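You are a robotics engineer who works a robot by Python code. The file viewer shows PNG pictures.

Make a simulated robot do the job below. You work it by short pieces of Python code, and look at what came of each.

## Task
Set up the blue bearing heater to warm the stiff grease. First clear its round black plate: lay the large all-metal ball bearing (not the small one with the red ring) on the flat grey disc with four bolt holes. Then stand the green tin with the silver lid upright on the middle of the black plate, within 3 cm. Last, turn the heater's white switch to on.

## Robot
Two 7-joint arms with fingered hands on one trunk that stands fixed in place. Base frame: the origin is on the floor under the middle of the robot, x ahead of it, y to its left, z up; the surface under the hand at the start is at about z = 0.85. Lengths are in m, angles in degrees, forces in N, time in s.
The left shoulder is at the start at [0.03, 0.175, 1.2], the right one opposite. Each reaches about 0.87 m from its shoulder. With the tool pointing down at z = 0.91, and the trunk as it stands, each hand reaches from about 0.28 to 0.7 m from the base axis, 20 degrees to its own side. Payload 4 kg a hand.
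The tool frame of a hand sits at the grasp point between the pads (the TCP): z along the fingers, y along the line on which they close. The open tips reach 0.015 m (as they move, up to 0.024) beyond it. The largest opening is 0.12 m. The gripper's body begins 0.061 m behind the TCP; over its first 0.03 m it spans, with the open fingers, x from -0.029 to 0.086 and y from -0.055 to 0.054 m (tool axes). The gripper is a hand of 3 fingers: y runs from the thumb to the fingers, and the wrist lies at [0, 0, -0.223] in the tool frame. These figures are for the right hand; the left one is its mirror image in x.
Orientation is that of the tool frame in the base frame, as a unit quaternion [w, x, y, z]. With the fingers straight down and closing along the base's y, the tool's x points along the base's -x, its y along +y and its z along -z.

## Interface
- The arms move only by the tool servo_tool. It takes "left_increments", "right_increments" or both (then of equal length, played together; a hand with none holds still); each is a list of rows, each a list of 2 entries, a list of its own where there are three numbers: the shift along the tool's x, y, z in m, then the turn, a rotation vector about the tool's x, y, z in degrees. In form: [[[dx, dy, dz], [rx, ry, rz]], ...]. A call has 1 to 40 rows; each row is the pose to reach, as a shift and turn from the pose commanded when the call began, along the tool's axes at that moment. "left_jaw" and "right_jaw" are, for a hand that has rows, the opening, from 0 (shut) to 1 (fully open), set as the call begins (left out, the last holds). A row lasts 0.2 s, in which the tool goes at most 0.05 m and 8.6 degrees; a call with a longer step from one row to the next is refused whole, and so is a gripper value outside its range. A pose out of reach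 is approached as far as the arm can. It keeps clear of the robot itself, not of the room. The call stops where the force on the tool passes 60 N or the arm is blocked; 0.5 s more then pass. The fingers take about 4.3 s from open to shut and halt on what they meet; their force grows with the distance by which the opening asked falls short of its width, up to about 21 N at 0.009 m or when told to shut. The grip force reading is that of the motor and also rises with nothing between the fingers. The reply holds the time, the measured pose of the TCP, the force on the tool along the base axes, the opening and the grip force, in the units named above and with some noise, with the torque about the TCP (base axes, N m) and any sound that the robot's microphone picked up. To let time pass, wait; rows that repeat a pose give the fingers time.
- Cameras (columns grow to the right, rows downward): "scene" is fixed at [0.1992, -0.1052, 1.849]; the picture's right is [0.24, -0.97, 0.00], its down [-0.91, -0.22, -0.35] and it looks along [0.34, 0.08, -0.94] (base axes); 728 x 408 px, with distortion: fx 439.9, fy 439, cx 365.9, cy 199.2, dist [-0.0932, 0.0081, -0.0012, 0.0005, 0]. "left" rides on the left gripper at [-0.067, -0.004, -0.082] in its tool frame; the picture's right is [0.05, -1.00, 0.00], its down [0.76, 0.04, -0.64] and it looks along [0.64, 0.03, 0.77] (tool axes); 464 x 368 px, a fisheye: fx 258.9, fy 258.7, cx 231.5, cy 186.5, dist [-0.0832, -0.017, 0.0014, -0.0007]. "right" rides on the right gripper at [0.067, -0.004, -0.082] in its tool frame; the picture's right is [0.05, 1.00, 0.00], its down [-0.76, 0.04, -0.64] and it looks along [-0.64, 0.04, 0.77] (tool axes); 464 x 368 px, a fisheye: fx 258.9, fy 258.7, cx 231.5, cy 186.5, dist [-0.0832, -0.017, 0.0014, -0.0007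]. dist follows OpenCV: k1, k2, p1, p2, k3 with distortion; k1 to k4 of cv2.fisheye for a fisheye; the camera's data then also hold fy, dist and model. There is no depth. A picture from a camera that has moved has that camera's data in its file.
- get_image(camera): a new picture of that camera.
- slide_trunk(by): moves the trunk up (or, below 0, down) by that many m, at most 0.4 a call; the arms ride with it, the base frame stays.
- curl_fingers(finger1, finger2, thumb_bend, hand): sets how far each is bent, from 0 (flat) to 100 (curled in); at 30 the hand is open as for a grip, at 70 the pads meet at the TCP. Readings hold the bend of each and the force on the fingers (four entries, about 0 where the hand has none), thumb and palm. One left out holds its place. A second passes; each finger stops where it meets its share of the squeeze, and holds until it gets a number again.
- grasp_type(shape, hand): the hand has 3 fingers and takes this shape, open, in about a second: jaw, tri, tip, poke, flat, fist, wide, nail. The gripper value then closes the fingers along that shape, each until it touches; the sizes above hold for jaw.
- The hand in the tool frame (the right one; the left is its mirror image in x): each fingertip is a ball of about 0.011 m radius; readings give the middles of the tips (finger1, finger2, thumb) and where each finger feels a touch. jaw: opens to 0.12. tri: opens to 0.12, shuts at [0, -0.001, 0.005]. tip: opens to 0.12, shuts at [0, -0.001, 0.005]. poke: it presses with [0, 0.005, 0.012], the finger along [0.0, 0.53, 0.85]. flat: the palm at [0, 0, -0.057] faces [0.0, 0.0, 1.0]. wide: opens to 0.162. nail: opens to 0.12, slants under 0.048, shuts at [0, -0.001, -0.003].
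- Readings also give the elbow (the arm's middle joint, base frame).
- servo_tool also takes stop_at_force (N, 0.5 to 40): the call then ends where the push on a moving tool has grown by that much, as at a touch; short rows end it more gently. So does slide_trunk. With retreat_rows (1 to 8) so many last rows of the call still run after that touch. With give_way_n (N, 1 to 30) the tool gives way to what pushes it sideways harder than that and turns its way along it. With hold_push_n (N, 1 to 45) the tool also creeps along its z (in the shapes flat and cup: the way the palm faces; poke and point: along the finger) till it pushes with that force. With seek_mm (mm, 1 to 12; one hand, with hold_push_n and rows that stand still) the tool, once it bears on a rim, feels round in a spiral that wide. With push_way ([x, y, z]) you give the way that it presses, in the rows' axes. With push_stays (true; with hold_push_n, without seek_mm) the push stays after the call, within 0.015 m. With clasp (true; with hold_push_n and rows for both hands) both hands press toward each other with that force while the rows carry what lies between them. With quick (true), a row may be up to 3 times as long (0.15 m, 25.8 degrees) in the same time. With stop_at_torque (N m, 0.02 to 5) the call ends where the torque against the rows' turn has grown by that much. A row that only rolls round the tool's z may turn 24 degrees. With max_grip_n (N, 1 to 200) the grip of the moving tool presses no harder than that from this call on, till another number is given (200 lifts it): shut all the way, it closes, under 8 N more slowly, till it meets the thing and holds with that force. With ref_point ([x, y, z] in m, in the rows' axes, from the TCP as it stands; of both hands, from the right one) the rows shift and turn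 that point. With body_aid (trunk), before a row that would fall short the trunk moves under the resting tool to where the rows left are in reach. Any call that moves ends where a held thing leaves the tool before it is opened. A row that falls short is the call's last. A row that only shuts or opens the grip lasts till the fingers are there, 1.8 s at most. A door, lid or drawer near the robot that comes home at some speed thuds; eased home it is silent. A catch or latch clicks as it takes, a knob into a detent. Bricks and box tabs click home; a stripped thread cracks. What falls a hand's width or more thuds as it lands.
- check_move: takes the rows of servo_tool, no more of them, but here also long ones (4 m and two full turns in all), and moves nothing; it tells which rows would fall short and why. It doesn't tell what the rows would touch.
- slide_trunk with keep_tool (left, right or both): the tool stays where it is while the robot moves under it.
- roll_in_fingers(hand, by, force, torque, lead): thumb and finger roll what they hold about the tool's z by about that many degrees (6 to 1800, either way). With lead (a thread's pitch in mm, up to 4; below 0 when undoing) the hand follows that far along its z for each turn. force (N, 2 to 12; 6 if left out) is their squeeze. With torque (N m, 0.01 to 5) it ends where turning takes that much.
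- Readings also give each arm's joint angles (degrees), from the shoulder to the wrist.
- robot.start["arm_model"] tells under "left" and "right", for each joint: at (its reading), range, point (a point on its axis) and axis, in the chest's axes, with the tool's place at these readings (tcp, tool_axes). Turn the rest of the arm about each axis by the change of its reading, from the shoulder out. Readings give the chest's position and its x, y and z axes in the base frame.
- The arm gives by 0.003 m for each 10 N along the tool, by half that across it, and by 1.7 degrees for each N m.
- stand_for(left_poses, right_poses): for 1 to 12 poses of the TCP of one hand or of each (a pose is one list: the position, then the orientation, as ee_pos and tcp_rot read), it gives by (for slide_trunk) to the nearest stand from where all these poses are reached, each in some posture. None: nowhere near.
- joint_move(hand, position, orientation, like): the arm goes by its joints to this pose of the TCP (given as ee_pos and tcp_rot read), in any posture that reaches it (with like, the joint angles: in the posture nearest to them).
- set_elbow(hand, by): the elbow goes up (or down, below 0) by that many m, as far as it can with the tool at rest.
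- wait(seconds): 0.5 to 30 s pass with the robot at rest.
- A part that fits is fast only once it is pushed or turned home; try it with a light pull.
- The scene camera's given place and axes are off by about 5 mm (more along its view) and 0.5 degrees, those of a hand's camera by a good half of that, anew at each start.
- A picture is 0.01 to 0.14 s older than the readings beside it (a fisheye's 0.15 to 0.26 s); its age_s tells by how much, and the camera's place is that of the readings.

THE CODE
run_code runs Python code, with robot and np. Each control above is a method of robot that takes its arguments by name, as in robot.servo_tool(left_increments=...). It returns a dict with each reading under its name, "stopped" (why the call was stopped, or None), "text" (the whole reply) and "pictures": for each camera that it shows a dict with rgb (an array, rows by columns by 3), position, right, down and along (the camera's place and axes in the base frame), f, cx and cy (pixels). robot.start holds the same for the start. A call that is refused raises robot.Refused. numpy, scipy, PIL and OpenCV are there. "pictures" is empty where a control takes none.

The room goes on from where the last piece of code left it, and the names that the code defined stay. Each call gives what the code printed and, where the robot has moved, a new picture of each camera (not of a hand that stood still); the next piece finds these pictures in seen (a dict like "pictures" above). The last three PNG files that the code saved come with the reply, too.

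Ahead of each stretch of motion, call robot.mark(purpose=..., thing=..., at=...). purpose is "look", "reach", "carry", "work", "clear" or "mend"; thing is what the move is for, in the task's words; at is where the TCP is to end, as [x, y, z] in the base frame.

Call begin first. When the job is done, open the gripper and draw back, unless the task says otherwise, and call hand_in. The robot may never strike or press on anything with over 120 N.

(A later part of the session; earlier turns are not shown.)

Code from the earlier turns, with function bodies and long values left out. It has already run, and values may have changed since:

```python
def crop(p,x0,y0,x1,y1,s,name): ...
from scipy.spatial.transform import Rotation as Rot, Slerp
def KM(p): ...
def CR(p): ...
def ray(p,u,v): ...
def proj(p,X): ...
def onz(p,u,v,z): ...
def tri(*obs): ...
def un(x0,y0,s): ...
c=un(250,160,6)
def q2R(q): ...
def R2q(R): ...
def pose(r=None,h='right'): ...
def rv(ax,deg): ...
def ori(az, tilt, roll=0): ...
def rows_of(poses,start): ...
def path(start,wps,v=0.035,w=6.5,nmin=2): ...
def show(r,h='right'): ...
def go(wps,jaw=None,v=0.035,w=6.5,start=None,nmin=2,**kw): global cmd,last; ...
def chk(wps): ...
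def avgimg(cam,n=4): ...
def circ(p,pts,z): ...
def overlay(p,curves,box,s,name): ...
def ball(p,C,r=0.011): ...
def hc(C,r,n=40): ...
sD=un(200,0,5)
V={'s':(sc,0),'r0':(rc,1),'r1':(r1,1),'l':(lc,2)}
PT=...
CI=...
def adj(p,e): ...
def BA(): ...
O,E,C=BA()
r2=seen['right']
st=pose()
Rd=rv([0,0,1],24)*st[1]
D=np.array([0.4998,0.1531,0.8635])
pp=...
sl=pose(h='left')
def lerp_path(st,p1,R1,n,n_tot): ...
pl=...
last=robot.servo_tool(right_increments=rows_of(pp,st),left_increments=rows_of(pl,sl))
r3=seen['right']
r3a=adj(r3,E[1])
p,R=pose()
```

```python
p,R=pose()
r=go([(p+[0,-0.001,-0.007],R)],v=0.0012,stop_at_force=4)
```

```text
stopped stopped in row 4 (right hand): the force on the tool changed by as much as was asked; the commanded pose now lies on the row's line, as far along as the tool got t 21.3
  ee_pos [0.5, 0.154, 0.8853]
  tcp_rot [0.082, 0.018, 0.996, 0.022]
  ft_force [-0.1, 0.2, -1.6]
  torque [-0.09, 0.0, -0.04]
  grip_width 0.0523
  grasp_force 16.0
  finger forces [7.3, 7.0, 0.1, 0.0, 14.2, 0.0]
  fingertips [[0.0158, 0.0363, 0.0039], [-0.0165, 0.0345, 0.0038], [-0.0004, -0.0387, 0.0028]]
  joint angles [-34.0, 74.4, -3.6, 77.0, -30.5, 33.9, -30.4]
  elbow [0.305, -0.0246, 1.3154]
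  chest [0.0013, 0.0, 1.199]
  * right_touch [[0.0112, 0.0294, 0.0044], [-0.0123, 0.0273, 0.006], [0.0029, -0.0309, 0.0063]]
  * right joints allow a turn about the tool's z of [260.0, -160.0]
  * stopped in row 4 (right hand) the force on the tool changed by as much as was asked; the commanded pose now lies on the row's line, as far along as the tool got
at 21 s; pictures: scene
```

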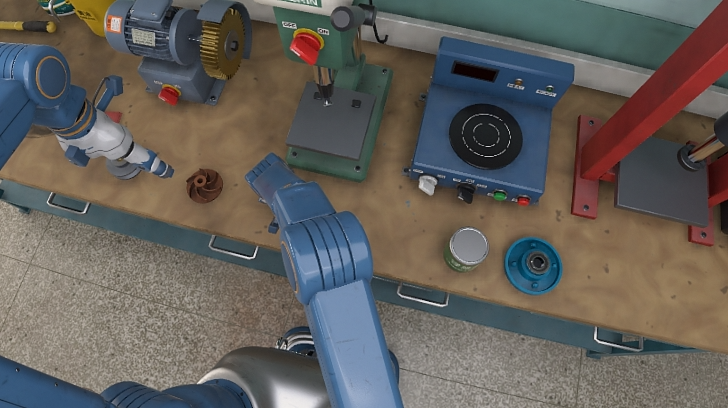

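```python
p,R=pose()
robot.mark(purpose='clear',thing='large all-metal ball bearing',at=(p+[0,0,0.04]).tolist())
rows=rows_of([(p+[0,0,z],R) for z in [0,0,0.0005,0.001,0.003,0.010,0.022,0.04]],(p,R))
last=robot.servo_tool(right_increments=rows,right_jaw=0.68); show(last)
T=np.array([0.4743,-0.2585,0.908]); Rt=ori(-7,22,0)
pre=T-Rt.apply([0,0,0.085])
if last['stopped'] is None and last['right_grip_width']>0.075:
    robot.mark(purpose='reach',thing='green tin with the silver lid',at=T.tolist())
    r=go([((0.47,0.03,0.99),ori(8,15,-10)),(pre,Rt)],jaw=0.96)
```

```text
stopped None t 24.5
  ee_pos [0.5003, 0.1514, 0.9269]
  tcp_rot [0.083, 0.017, 0.996, 0.023]
  ft_force [0.2, 0.6, 0.5]
  torque [0.01, -0.01, -0.02]
  grip_width 0.0803
  grasp_force 0.1
  finger forces [0.0, 0.0, 0.1, 0.0, 0.0, 0.0]
  fingertips [[0.0143, 0.0514, 0.005], [-0.0149, 0.0506, 0.0055], [0.0006, -0.0537, 0.0031]]
  joint angles [-34.5, 69.2, -2.6, 79.5, -29.9, 36.7, -31.2]
  elbow [0.2982, -0.0323, 1.3414]
  chest [0.0015, 0.0, 1.199]
  * right joints allow a turn about the tool's z of [260.0, -160.0]
stopped None t 27.9
  ee_pos [0.4429, -0.2536, 0.9867]
  tcp_rot [0.191, 0.06, 0.98, -0.01]
  ft_force [0.7, -0.6, -0.1]
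  torque [0.0, -0.03, 0.02]
  grip_width 0.1158
  grasp_force 0.0
  finger forces [0.1, 0.0, 0.0, 0.0, 0.0, 0.1]
  fingertips [[0.0152, 0.068, 0.0046], [-0.015, 0.0682, 0.005], [-0.0004, -0.0698, 0.0031]]
  joint angles [-24.1, 32.8, -41.6, 130.1, -57.6, -4.0, -36.3]
  elbow [0.2242, -0.2066, 1.4719]
  chest [0.0012, -0.0002, 1.199]
  * right joints allow a turn about the tool's z of [350.0, -170.0]
at 28 s; pictures: scene, right
```

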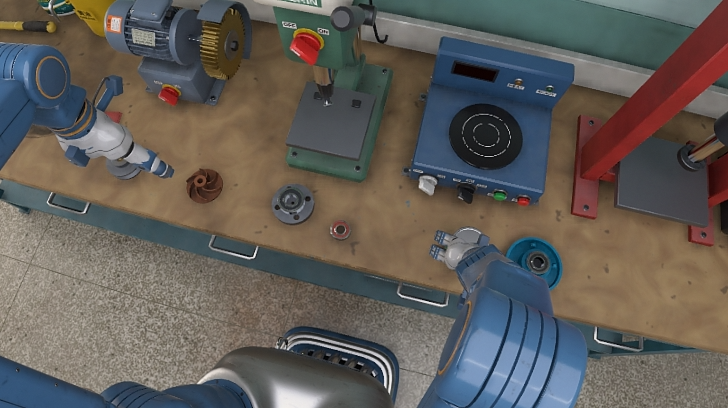

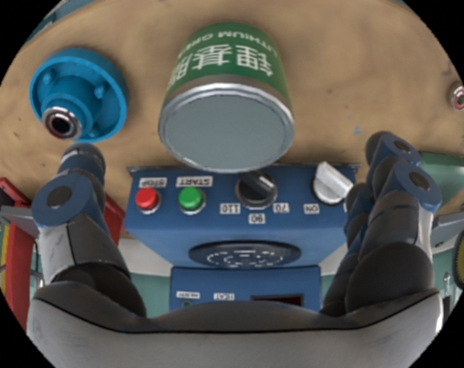

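```python
r4=seen['right'];r4a=adj(r4,E[1]);s4=seen['scene']
overlay(r4a,[hc(O['tin'][:3],0.0418),hc([*O['tin'][:2],0.85],0.04)],(140,10,320,190),5,'a.png')
crop(r4,230,145,370,230,9,'b.png')
crop(s4,260,175,370,250,8,'c.png')
```

```text
at 28 s; pictures: a.png, b.png, c.png
```

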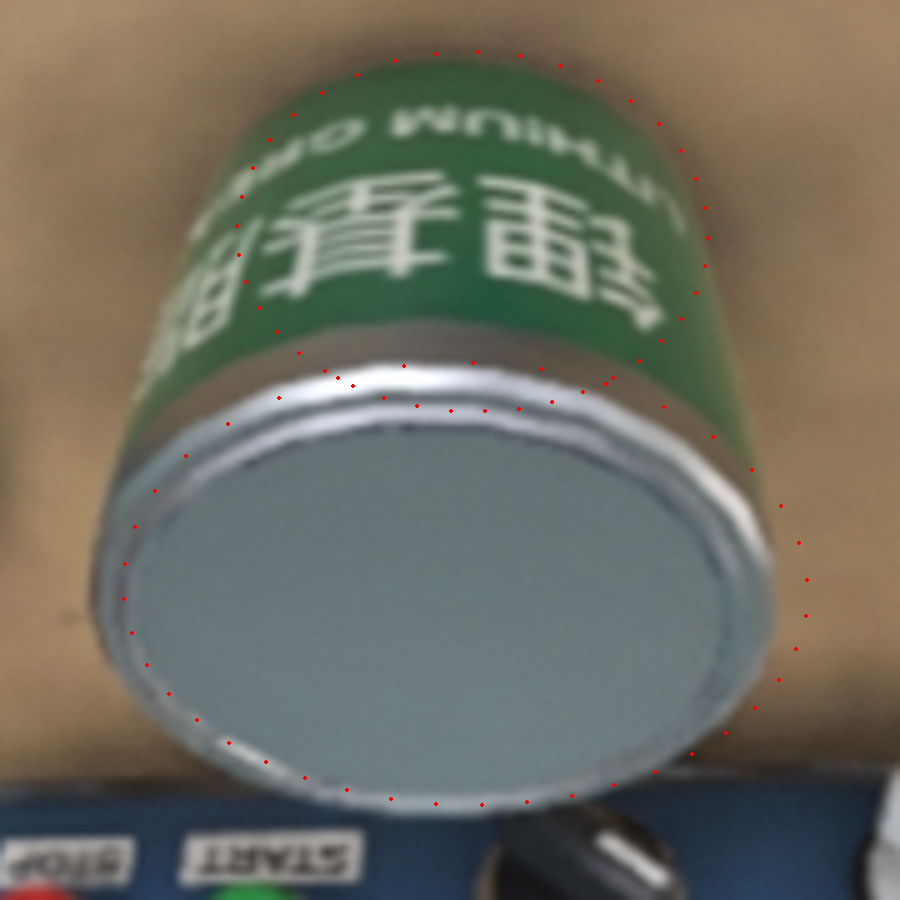

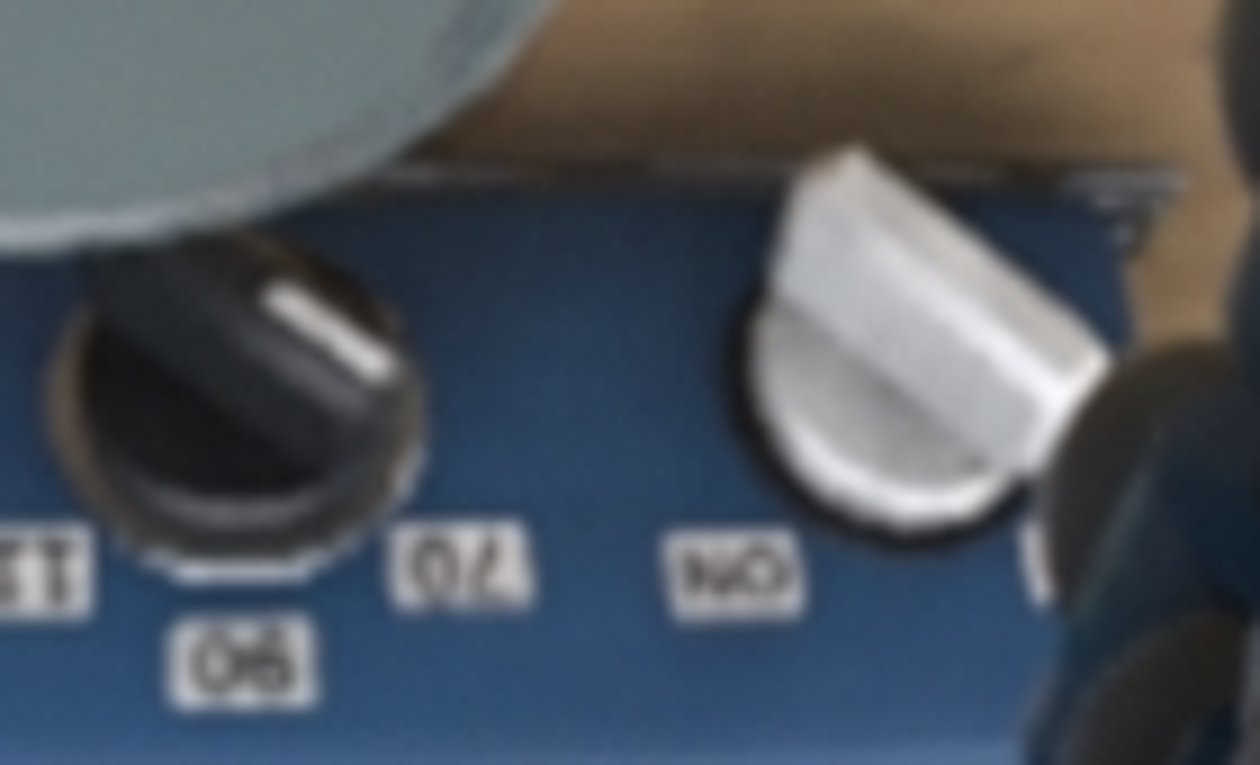

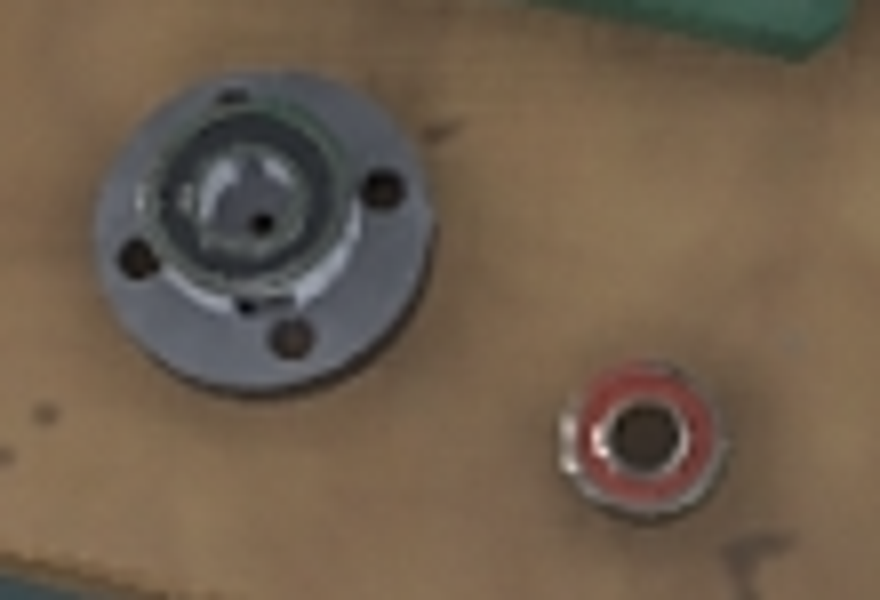

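```python
r4A=un(140,10,5);r4B=un(230,145,9);r3A=un(120,0,5);r2A=un(100,0,4);sK=un(400,160,12);rK=un(245,140,12)
V['r2']=(r2,1);V['r3']=(r3,1);V['r4']=(r4,1)
PT['d3']['r3']=r3A(317,268);PT['d4']['r3']=r3A(797,376)
PT['small']['r3']=(35.5,81.5)
PT['bolt4']={'s':c(646,48),'r3':(253,240)}
PT['bolt2']['r2']=r2A(105,980)
PT.pop('spotA')
PT['on']={'s':sK(497,198),'r0':rK(628,480),'r4':r4B(735,576)}
PT['70']={'s':sK(683,240),'r0':rK(417,461),'r4':r4B(460,566)}
PT['90']={'s':sK(845,252),'r0':rK(252,507),'r4':r4B(242,664)}
PT['off']={'s':sK(217,133),'r0':rK(928,497)}
PT['heat']['r4']=(224,296.3);PT['ready']['r4']=(188,294.5);PT['spotD']['r4']=(357,130.5)
CI['tin'][0]['r4']=[r4A(*x) for x in [(100,600),(135,490),(260,400),(420,368),(600,400),(735,500),(775,600),(730,720),(600,790),(440,815),(280,785),(150,710)]]
CI['ring'][0]['r2']=[r2A(*x) for x in [(620,353),(740,317),(880,313),(1000,347),(1082,402),(1135,475),(880,880),(700,912),(520,883)]]
CI['bearing'][0]['r2']=[r2A(*x) for x in [(283,690),(325,545),(440,468),(590,436),(740,463),(840,540),(872,640),(830,750),(700,840),(550,867),(400,835),(310,760)]]
O,E,C=BA()
```

```text
rms 9.741105453634017 169.70030730465993
[[-0.0027  0.0001  0.0073 -0.0027  0.     -0.0011]
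 [-0.0014  0.0041  0.0039 -0.0016  0.0027 -0.0034]
 [ 0.      0.0017 -0.0035  0.0006  0.0051 -0.0003]]
bolt1 [ 0.656  -0.532   0.8699] [0.0017 0.002  0.0031]
bolt2 [ 0.8928 -0.5309  0.8725] [0.0027 0.0026 0.0032]
bolt3 [0.9004 0.0215 0.8915] [0.0028 0.0024 0.003 ]
heat [ 0.8467 -0.2919  1.0112] [0.0022 0.0018 0.0025]
ready [ 0.8474 -0.3619  1.0109] [0.002  0.0019 0.0025]
red [ 0.6143 -0.367   0.9152] [0.0015 0.0016 0.0027]
backR [ 0.8524 -0.3979  0.9536] [0.0029 0.0022 0.0031]
disc [0.5019 0.1513 0.8648] [0.002  0.0019 0.0031]
d1 [0.5337 0.1703 0.8656] [0.0021 0.002  0.0033]
d2 [0.5206 0.1194 0.865 ] [0.002  0.0019 0.0031]
d3 [0.4698 0.1319 0.8662] [0.0018 0.0017 0.0028]
d4 [0.483  0.1829 0.8655] [0.002  0.0019 0.003 ]
small [0.4669 0.0245 0.8624] [0.0017 0.0017 0.0025]
spotB [0.4337 0.2004 0.8487] [0.002  0.0021 0.0033]
spotC [ 0.579  -0.2923  0.852 ] [0.0027 0.0018 0.005 ]
spotD [ 0.5705 -0.1143  0.851 ] [0.0019 0.0019 0.0025]
spotE [ 0.6094 -0.0867  0.8484] [0.0024 0.002  0.0038]
spotF [ 0.4066 -0.3041  0.851 ] [0.0016 0.0017 0.003 ]
bolt4 [0.5669 0.1701 0.9173] [0.0023 0.0018 0.0026]
on [ 0.6259 -0.1734  0.9251] [0.0018 0.0018 0.0024]
70 [ 0.6267 -0.2094  0.9224] [0.0018 0.0018 0.0024]
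90 [ 0.6264 -0.2378  0.9354] [0.0018 0.0018 0.0024]
off [ 0.6268 -0.1189  0.9238] [0.0022 0.002  0.0033]
bearing [ 0.7088 -0.2721  0.9763  0.0314] [0.0017 0.0018 0.0025 0.0003]
ring [ 0.7373 -0.2518  0.9598  0.0555] [0.0018 0.0018 0.0026 0.0005]
plate [ 0.7359 -0.252   0.96    0.0838] [0.0019 0.0018 0.0029 0.001 ]
tin [ 0.4763 -0.2593  0.9401  0.0417] [0.0015 0.0017 0.002  0.0003]
at 28 s; pictures: none, as the robot has not moved
```

```python
PT['bolt4']={'s':sD(470,768),'r3':(253,240)}
O,E,C=BA()
T=np.array([0.4745,-0.2605,0.910])
PL=np.array([0.7350,-0.2522,0.910+0.108])
chk([(T,Rt),(T+[0,0,0.13],Rt),(PL+[0,0,0.03],Rt),(PL,Rt)])
robot.mark(purpose='reach',thing='green tin with the silver lid',at=T.tolist())
r=go([(T-Rt.apply([0,0,0.045]),Rt),(T,Rt)],v=0.015)
```

```text
rms 0.6834069407521599 3.5764442464245594
[[-0.0027 -0.0007  0.0082 -0.0029  0.0008 -0.001 ]
 [-0.0015  0.0047  0.0043 -0.0018  0.0022 -0.004 ]
 [ 0.0002  0.0013 -0.004   0.0013  0.005   0.0003]]
bolt1 [ 0.6565 -0.5323  0.8704] [0.0017 0.002  0.0031]
bolt2 [ 0.8932 -0.5312  0.8729] [0.0027 0.0026 0.0032]
bolt3 [0.9008 0.0208 0.8917] [0.0028 0.0024 0.003 ]
heat [ 0.847  -0.2923  1.0115] [0.0022 0.0019 0.0026]
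ready [ 0.8477 -0.3622  1.0112] [0.002  0.0019 0.0026]
red [ 0.6149 -0.3674  0.9156] [0.0015 0.0016 0.0028]
backR [ 0.8528 -0.3983  0.954 ] [0.0029 0.0022 0.0031]
disc [0.5029 0.1509 0.8644] [0.002  0.0019 0.0031]
d1 [0.5347 0.1698 0.8652] [0.0021 0.002  0.0033]
d2 [0.5215 0.1189 0.8647] [0.002  0.0019 0.0031]
d3 [0.4707 0.1316 0.8656] [0.0018 0.0017 0.0028]
d4 [0.484  0.1829 0.865 ] [0.002  0.0019 0.003 ]
small [0.4678 0.024  0.8623] [0.0016 0.0017 0.0026]
spotB [0.4346 0.2    0.8483] [0.0019 0.0021 0.0033]
spotC [ 0.5796 -0.2927  0.8524] [0.0027 0.0018 0.0051]
spotD [ 0.5712 -0.1148  0.8512] [0.0019 0.0019 0.0025]
spotE [ 0.61   -0.0873  0.8486] [0.0024 0.002  0.0038]
spotF [ 0.4073 -0.3045  0.8513] [0.0016 0.0017 0.003 ]
bolt4 [0.6163 0.1773 0.8914] [0.0024 0.0019 0.0027]
on [ 0.6264 -0.1738  0.9254] [0.0018 0.0018 0.0024]
70 [ 0.6273 -0.2098  0.9226] [0.0018 0.0018 0.0024]
90 [ 0.627  -0.2381  0.9357] [0.0018 0.0018 0.0024]
off [ 0.6274 -0.1194  0.924 ] [0.0022 0.002  0.0033]
bearing [ 0.7094 -0.2725  0.9765  0.0314] [0.0017 0.0018 0.0025 0.0003]
ring [ 0.7378 -0.2522  0.96    0.0555] [0.0018 0.0018 0.0026 0.0005]
plate [ 0.7363 -0.2524  0.9603  0.0837] [0.0019 0.0018 0.0029 0.001 ]
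tin [ 0.477  -0.2596  0.9403  0.0417] [0.0015 0.0017 0.0021 0.0003]
every row is in reach
right fingertips at the last pose, as now bent (base frame): [[0.731, -0.183, 1.006], [0.758, -0.187, 1.017], [0.727, -0.322, 1.014]]
stopped None t 30.0
  ee_pos [0.4738, -0.2608, 0.9101]
  tcp_rot [0.191, 0.06, 0.98, -0.01]
  ft_force [0.0, -0.1, -0.2]
  torque [0.02, 0.0, -0.01]
  grip_width 0.1158
  grasp_force 0.1
  finger forces [0.0, 0.1, 0.1, 0.1, 0.0, 0.0]
  fingertips [[0.0152, 0.068, 0.0046], [-0.015, 0.0682, 0.005], [-0.0004, -0.0698, 0.0031]]
  joint angles [-19.3, 50.6, -42.3, 121.2, -51.8, -15.0, -36.8]
  elbow [0.2974, -0.1792, 1.402]
  chest [0.0013, -0.0002, 1.199]
  * right joints allow a turn about the tool's z of [360.0, -190.0]
at 30 s; pictures: scene, right
```

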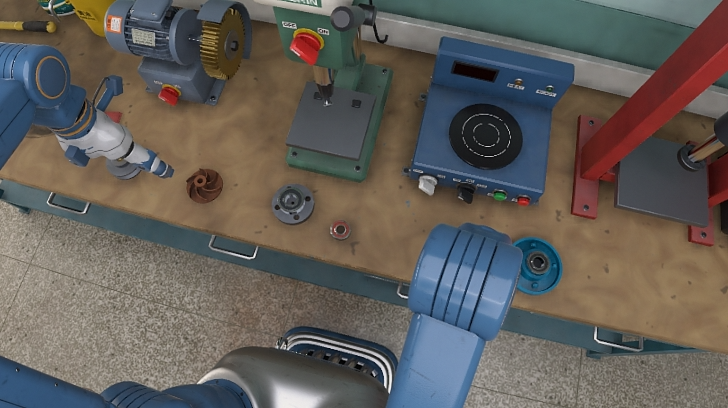

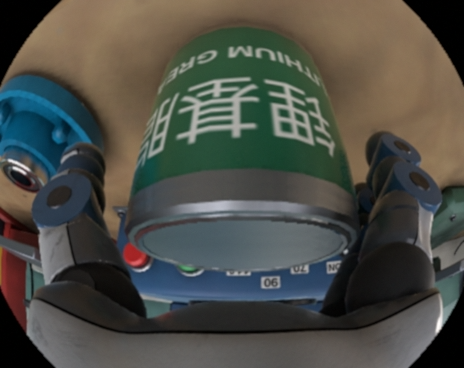

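```python
r5=seen['right']
last=robot.servo_tool(right_increments=[[[0,y,0],[0,0,0]] for y in [0.0015,0.003,0.0035,0.0035,0.0035,0.0035,0.0035,0.0035,0.0035]],right_jaw=0.45)
show(last)
```

```text
stopped None t 31.9
  ee_pos [0.4748, -0.2575, 0.9083]
  tcp_rot [0.191, 0.061, 0.98, -0.009]
  ft_force [-0.6, -1.6, 0.2]
  torque [0.1, -0.01, 0.0]
  grip_width 0.0818
  grasp_force 20.9
  finger forces [12.3, 3.8, 0.0, 0.0, 17.5, 0.0]
  fingertips [[0.0165, 0.0497, 0.0043], [-0.015, 0.0563, 0.0083], [0.0002, -0.0482, 0.0032]]
  joint angles [-19.6, 50.8, -42.1, 121.1, -51.6, -14.9, -36.6]
  elbow [0.2991, -0.1753, 1.3995]
  chest [0.0014, -0.0005, 1.199]
  * left_mean force [0.07, 0.07, 0.12]
  * right_mean force [0.26, -1.49, 0.01]
  * right_touch [[0.013, 0.0425, 0.0056], [-0.0105, 0.045, -0.0285], [-0.0013, -0.0394, 0.0028]]
  * right joints allow a turn about the tool's z of [360.0, -190.0]
at 32 s; pictures: scene, right
```

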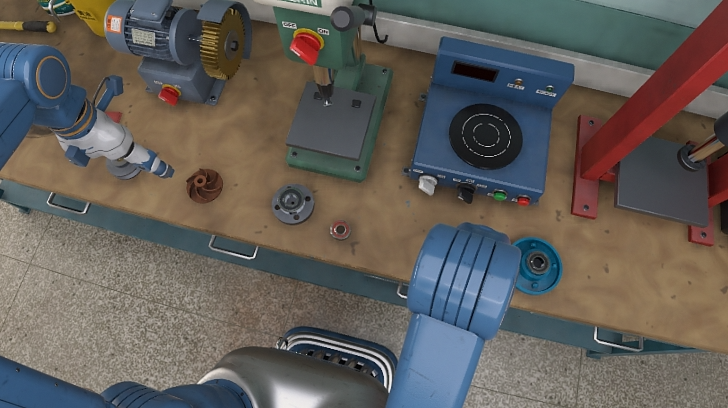

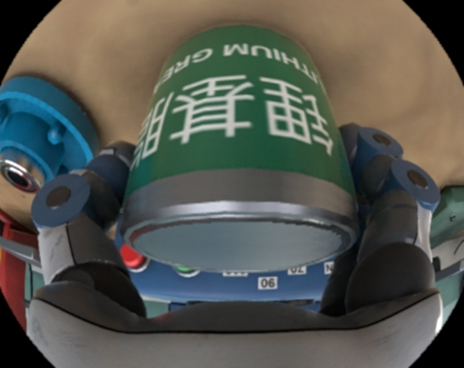

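```python
r6=seen['right'];gp=pose()
robot.mark(purpose='carry',thing='green tin with the silver lid',at=PL.tolist())
p,R=pose()
r=go([(p+[0,0,0.035],R)],v=0.01)
```

```text
stopped None t 33.5
  ee_pos [0.4739, -0.2572, 0.9461]
  tcp_rot [0.191, 0.06, 0.98, -0.011]
  ft_force [-1.0, -0.4, -4.6]
  torque [-0.01, -0.01, -0.03]
  grip_width 0.082
  grasp_force 20.9
  finger forces [13.0, 4.8, 0.0, 0.0, 17.0, 0.0]
  fingertips [[0.0167, 0.05, 0.0054], [-0.0148, 0.057, 0.0077], [-0.0006, -0.0467, 0.0033]]
  joint angles [-18.8, 42.4, -38.6, 122.6, -56.2, -7.6, -35.5]
  elbow [0.2696, -0.2008, 1.4282]
  chest [0.0016, -0.0005, 1.199]
  * right_touch [[0.0147, 0.0427, 0.0067], [-0.011, 0.0465, -0.0268], [-0.001, -0.0374, 0.004]]
  * right joints allow a turn about the tool's z of [350.0, -190.0]
at 34 s; pictures: scene, right
```

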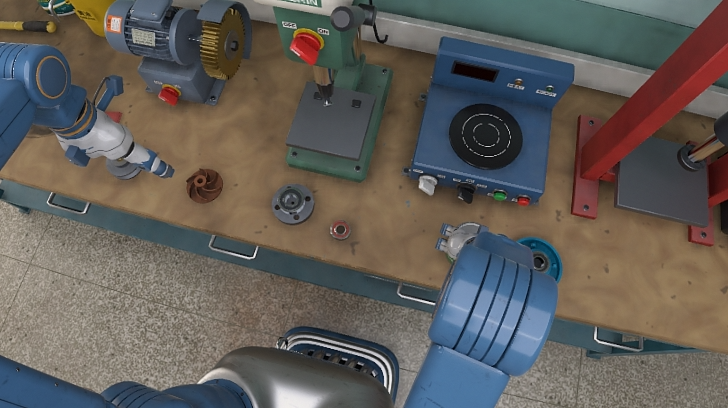

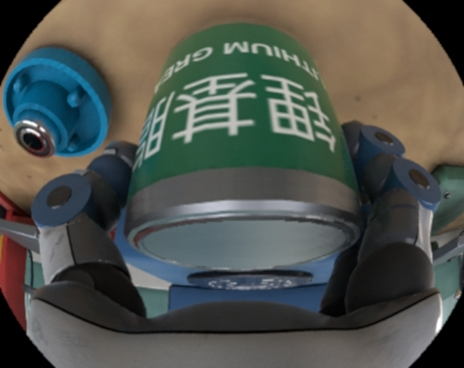

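```python
PL=np.array([0.7340,-0.2525,1.016])
robot.mark(purpose='carry',thing='green tin with the silver lid',at=PL.tolist())
r=go([((0.49,-0.257,1.02),Rt),((0.56,-0.256,1.055),Rt),((0.69,-0.2535,1.055),Rt),(PL+[0,0,0.018],Rt)],v=0.024)
```

```text
stopped None t 37.7
  ee_pos [0.7359, -0.2534, 1.0307]
  tcp_rot [0.188, 0.06, 0.98, -0.013]
  ft_force [-0.4, -0.2, -4.6]
  torque [-0.03, 0.01, 0.0]
  grip_width 0.0823
  grasp_force 21.0
  finger forces [13.6, 5.1, 0.0, 0.0, 16.5, 0.1]
  fingertips [[0.0148, 0.0511, 0.0046], [-0.0147, 0.0586, 0.0065], [-0.0006, -0.0467, 0.0033]]
  joint angles [7.3, 65.9, 8.4, 39.1, -33.6, 54.2, -77.4]
  elbow [0.3484, -0.2445, 1.2854]
  chest [0.0014, 0.0011, 1.1992]
  * right_touch [[0.0132, 0.0425, 0.0056], [-0.011, 0.0461, -0.0276], [-0.0011, -0.0378, 0.0045]]
  * right joints allow a turn about the tool's z of [270.0, -100.0]
at 38 s; pictures: scene, right
```

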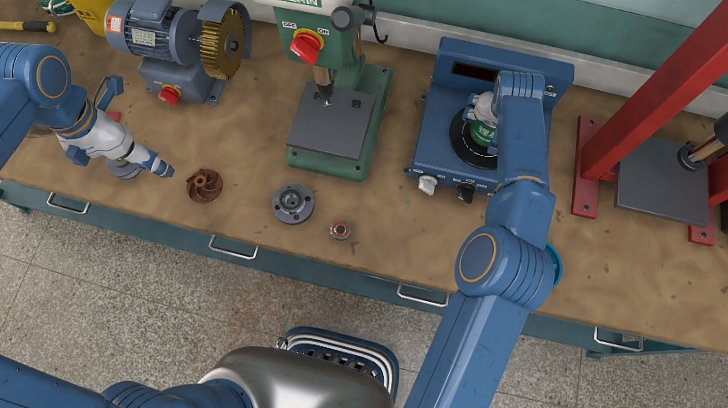

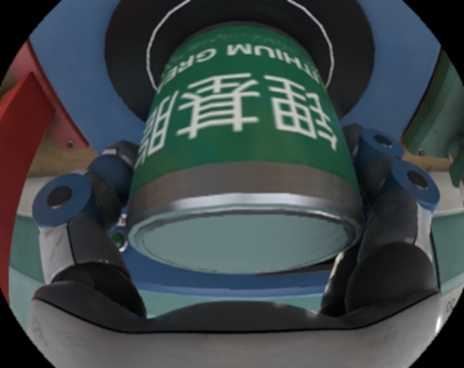

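```python
r7=seen['right']
crop(r6,110,10,380,290,4,'a.png');crop(r7,110,10,380,290,4,'b.png')
```

```text
at 38 s; pictures: a.png, b.png
```

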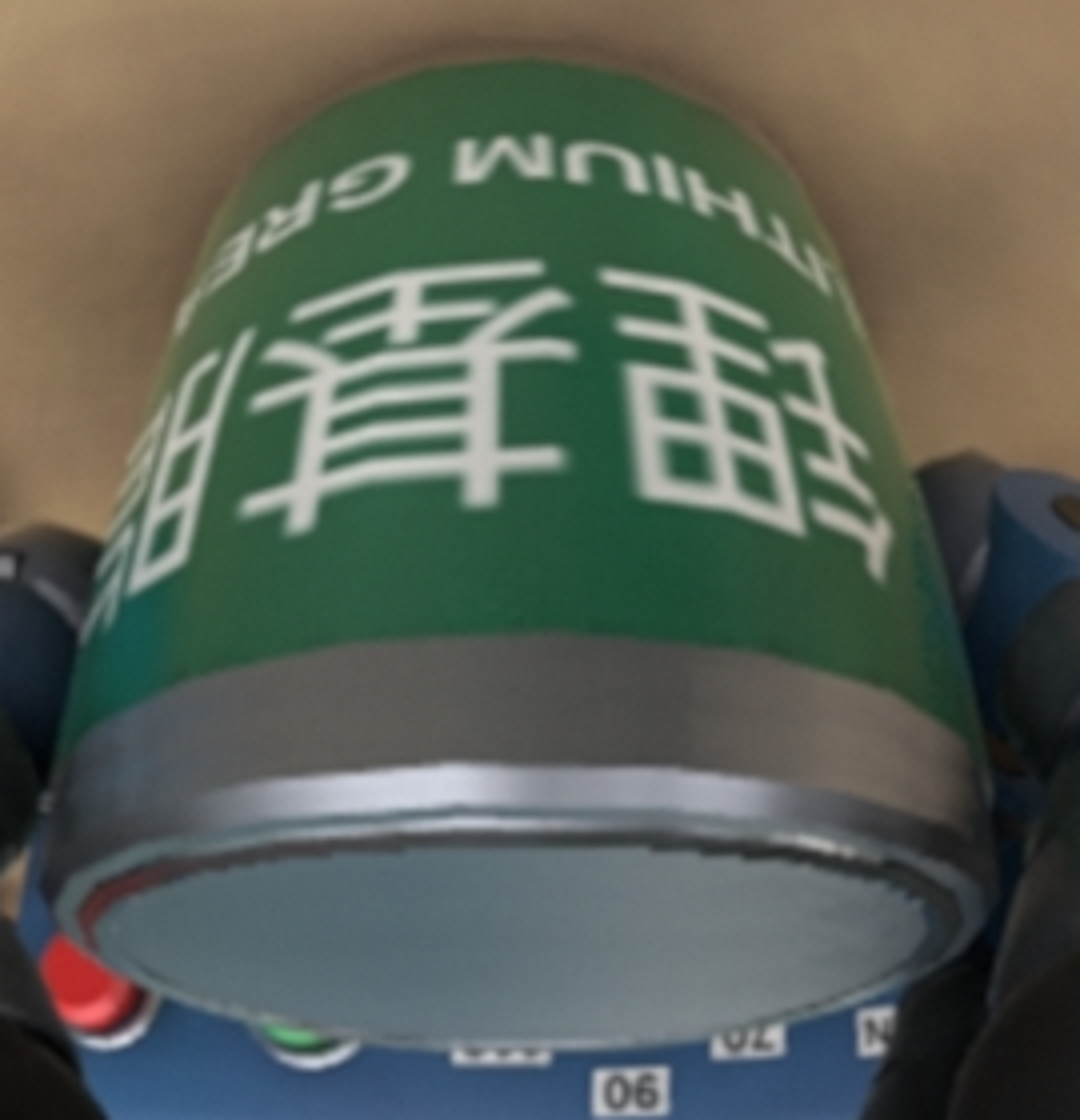

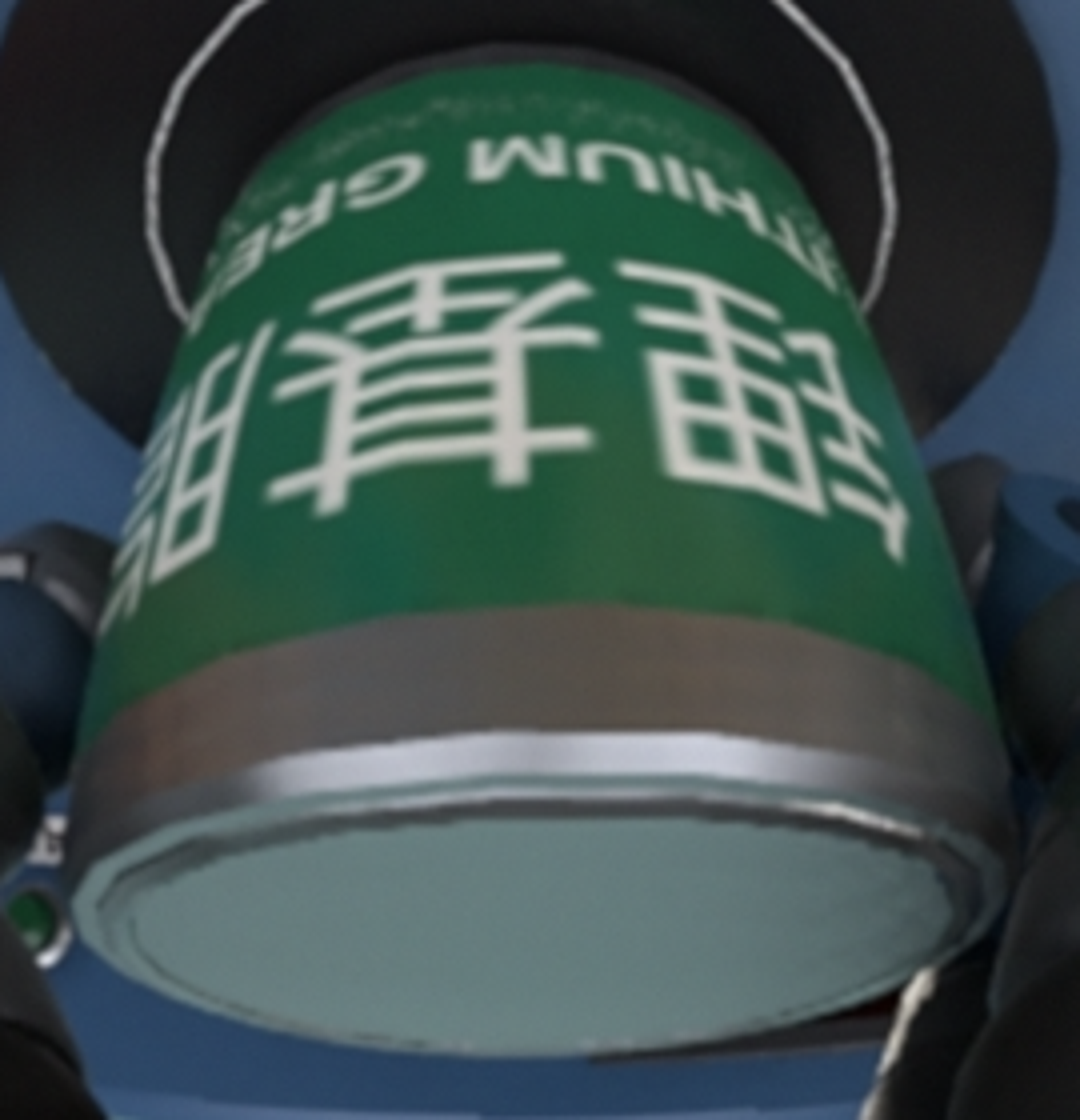

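```python
Rt2=ori(-7,20.2,0)
r=go([((0.7335,-0.2525,1.022),Rt2),((0.7335,-0.2525,1.008),Rt2)],start=cmd,v=0.002,stop_at_force=6)
```

```text
stopped stopped in row 12 (right hand): the force on the tool changed by as much as was asked; the commanded pose now lies on the row's line, as far along as the tool got t 40.6
  ee_pos [0.7321, -0.2529, 1.0178]
  tcp_rot [0.173, 0.061, 0.983, -0.009]
  ft_force [0.6, 0.1, -2.3]
  torque [0.06, -0.01, -0.03]
  grip_width 0.081
  grasp_force 21.2
  finger forces [14.8, 4.4, 0.0, 0.0, 17.4, 0.1]
  fingertips [[0.0152, 0.0511, 0.0048], [-0.0165, 0.0569, 0.0077], [-0.0001, -0.0457, 0.0023]]
  joint angles [7.6, 68.7, 8.9, 35.3, -32.8, 56.6, -78.9]
  elbow [0.3517, -0.2433, 1.268]
  chest [0.001, 0.0011, 1.1992]
  * right_touch [[0.0122, 0.0441, 0.0065], [-0.0122, 0.0466, -0.028], [-0.0003, -0.0375, 0.0028]]
  * right joints allow a turn about the tool's z of [270.0, -100.0]
  * stopped in row 12 (right hand) the force on the tool changed by as much as was asked; the commanded pose now lies on the row's line, as far along as the tool got
at 41 s; pictures: scene, right
```

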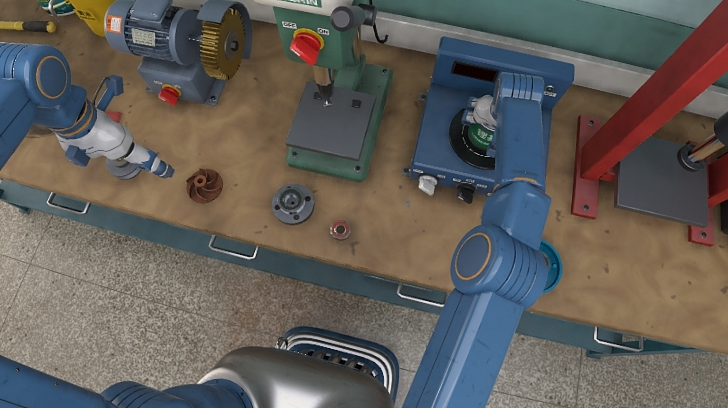

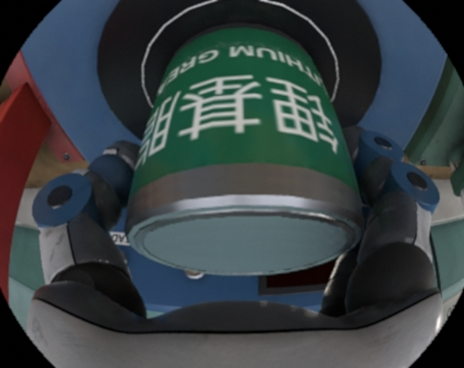

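```python
for n,u4,us,u0 in [('low end',(832,165),(368,425),(690,178)),('top end',(1085,380),(232,325),(900,290)),('base low',(775,290),(415,310),(645,325)),('base top',(1020,470),(275,225),(860,425))]:
    print(n,*tri((C['r4'],*r4B(*u4)),(C['s'],*sK(*us)),(C['r0'],*rK(*u0))))
def knob(K,ang,xf=0.590,xb=0.613,L=0.021,W=0.006):
    u=np.array([0,-np.sin(np.radians(ang)),np.cos(np.radians(ang))]);w=np.cross([1,0,0],u);out=[]
    cs=[(1,1),(1,-1),(-1,-1),(-1,1),(1,1)]
    for x in [xf,xb]:
        c0=np.array([x,K[0],K[1]])
        for (a_,b_),(c_,d_) in zip(cs,cs[1:]): out.append(np.linspace(c0+a_*L*u+b_*W*w,c0+c_*L*u+d_*W*w,12))
    t=np.linspace(0,2*np.pi,40)
    out.append(np.array([0.626,K[0],K[1]])+0.023*np.c_[0*t,np.cos(t),np.sin(t)])
    return out
K=(-0.1466,0.9025)
overlay(C['r4'],knob(K,-45),(290,145,370,230),10,'a.png')
overlay(C['r0'],knob(K,-45),(285,145,335,195),16,'b.png')
overlay(C['s'],knob(K,-45),(405,162,455,205),16,'c.png')
```

```text
low end [ 0.5929 -0.1617  0.8841] [[0.7, -0.1], [0.3, -0.3], [-0.1, -0.3]]
top end [ 0.5939 -0.1313  0.9138] [[1.0, -0.7], [0.4, 0.0], [-0.1, 0.4]]
base low [ 0.618  -0.1653  0.8888] [[0.1, 0.7], [0.2, -0.7], [-0.0, -1.2]]
base top [ 0.6161 -0.1341  0.9171] [[0.6, 0.6], [0.1, -0.6], [-0.3, -1.0]]
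at 41 s; pictures: a.png, b.png, c.png
```

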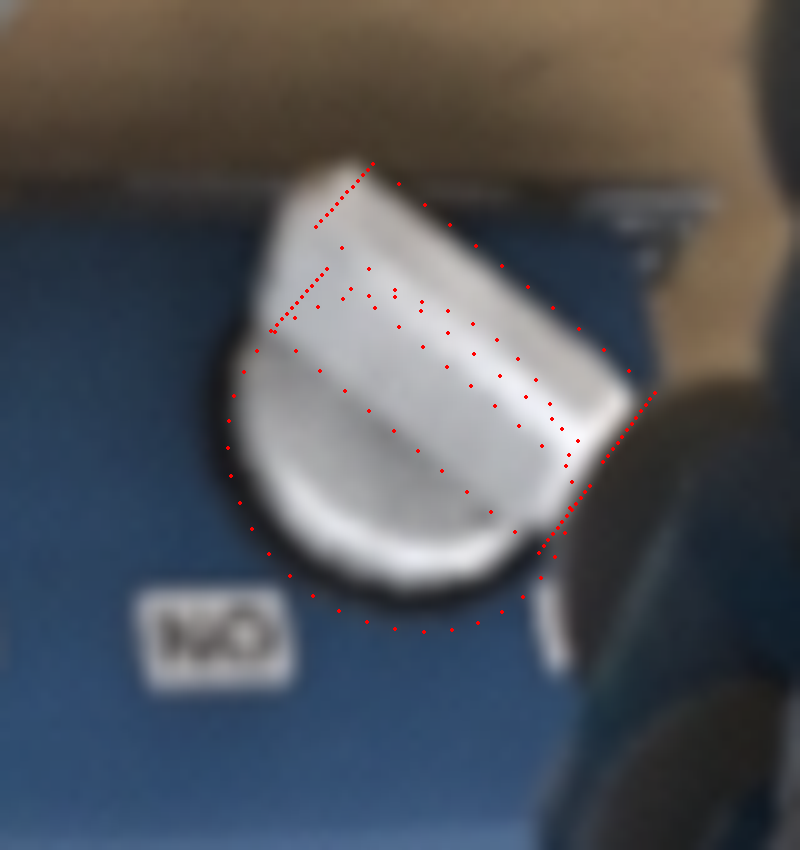

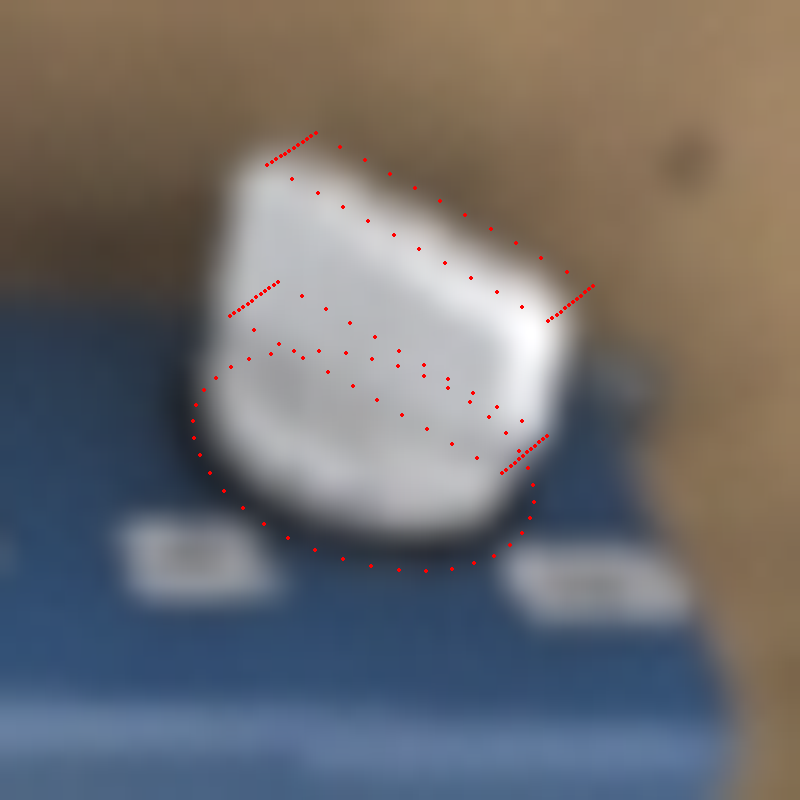

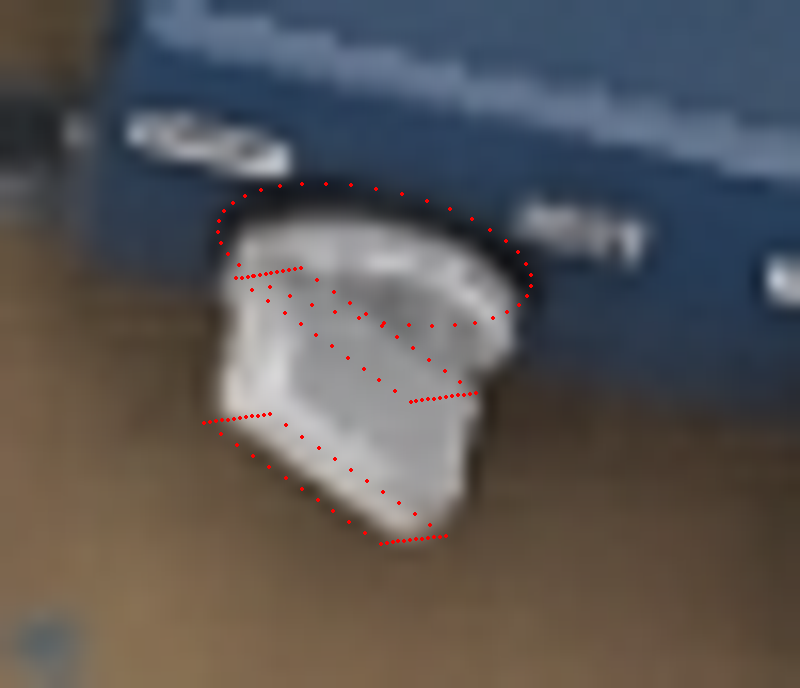

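```python
TH=17
def Rk(phi): return rv([1,0,0],phi)*ori(0,90-TH)*rv([0,0,1],180)
KG=np.array([0.592,-0.148,0.900])
p,R=pose()
up=p-R.apply([0,0,0.075])
preK=KG-Rk(-45).apply([0,0,0.055])
sl_=Slerp([0,1],Rot.concatenate([R,Rk(-45)]))
print(np.degrees((R.inv()*Rk(-45)).as_rotvec()),up,preK)
W=[((0.61,-0.21,1.085),sl_(0.25)),((0.54,-0.16,1.01),sl_(0.65)),((0.53,-0.138,0.94),sl_(0.93)),(preK,Rk(-45))]
chk([(up,R)]+W+[(KG,Rk(-45)),(KG,Rk(0)),(KG,Rk(50)),(KG-Rk(50).apply([0,0,0.06]),Rk(50))])
```

```text
[-65.2214 -33.5968 122.7416] [ 0.7067 -0.25    1.0883] [ 0.5394 -0.1366  0.9114]
every row is in reach
right fingertips at the last pose, as now bent (base frame): [[0.545, -0.204, 0.878], [0.539, -0.185, 0.854], [0.54, -0.131, 0.944]]
at 41 s; pictures: scene
```

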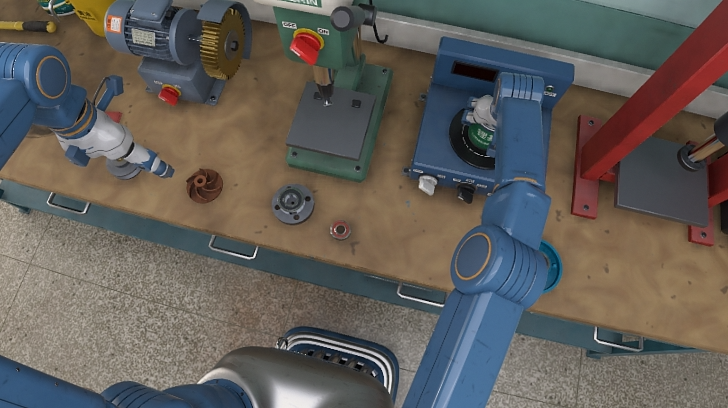

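```python
p,R=pose()
robot.mark(purpose='clear',thing='green tin with the silver lid',at=up.tolist())
last=robot.servo_tool(right_increments=[[[0,0,-z],[0,0,0]] for z in [0,0,0,0,0.002,0.010,0.026,0.05,0.075]],right_jaw=0.88); show(last)
if last['stopped'] is None and last['right_grip_width']>0.098:
    robot.mark(purpose='reach',thing="heater's white switch",at=KG.tolist())
    W=[((0.61,-0.21,1.085),sl_(0.25)),((0.54,-0.16,1.01),sl_(0.68)),(preK+[-0.002,0,0.014],Rk(-45))]
    r=go(W,jaw=0.28,w=7)
```

```text
stopped None t 44.1
  ee_pos [0.7064, -0.251, 1.0888]
  tcp_rot [0.174, 0.06, 0.983, -0.011]
  ft_force [0.3, 0.3, 0.6]
  torque [-0.01, -0.03, 0.0]
  grip_width 0.1062
  grasp_force 0.1
  finger forces [0.1, 0.0, 0.0, 0.0, 0.0, 0.0]
  fingertips [[0.0143, 0.0625, 0.0052], [-0.0155, 0.0634, 0.0047], [-0.0001, -0.0641, 0.0033]]
  joint angles [6.1, 55.7, 8.3, 49.4, -32.8, 56.7, -75.4]
  elbow [0.323, -0.2548, 1.3405]
  chest [0.0012, 0.0013, 1.1992]
  * right joints allow a turn about the tool's z of [270.0, -100.0]
stopped None t 49.6
  ee_pos [0.54, -0.1355, 0.9234]
  tcp_rot [0.308, 0.743, 0.228, 0.548]
  ft_force [0.9, -0.5, 0.1]
  torque [0.02, -0.02, -0.01]
  grip_width 0.0329
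  grasp_force 0.0
  finger forces [0.1, 0.0, 0.0, 0.1, 0.0, 0.0]
  fingertips [[0.0146, 0.0261, 0.0055], [-0.0144, 0.0279, 0.0052], [-0.0001, -0.03, 0.0031]]
  joint angles [16.4, 75.3, 15.7, 119.6, 5.1, -98.3, 9.9]
  elbow [0.3486, -0.2715, 1.2189]
  chest [0.0, -0.0001, 1.1986]
  * right joints allow a turn about the tool's z of [230.0, -270.0]
at 50 s; pictures: scene, right
```

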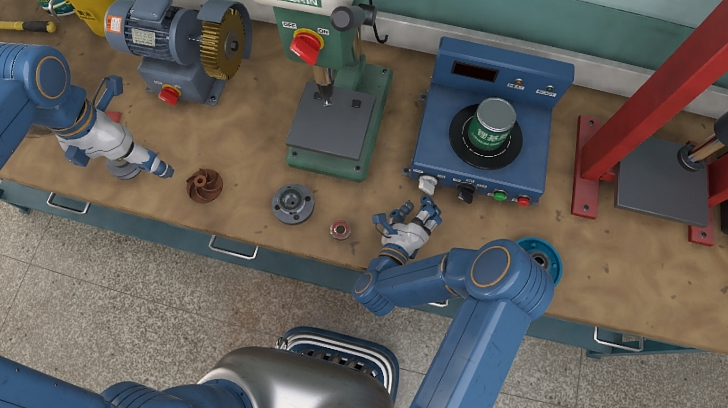

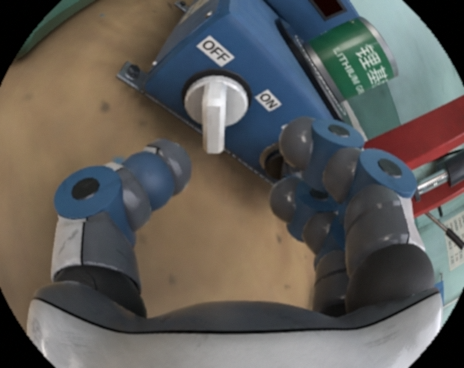

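```python
r8=seen['right'];s8=seen['scene'];r8a=adj(r8,E[1])
overlay(r8a,knob((-0.148,0.9005),-45,xf=0.592,xb=0.615),(170,25,300,165),8,'a.png')
p,R=pose();tips=p+R.apply(np.array(last['right_fingertips']))
overlay(adj(s8,E[0]),[ball(s8,t) for t in tips],(345,160,485,320),7,'b.png')
overlay(r8a,[ball(r8,t) for t in tips],(30,90,440,330),3,'c.png')
```

```text
at 50 s; pictures: a.png, b.png, c.png
```

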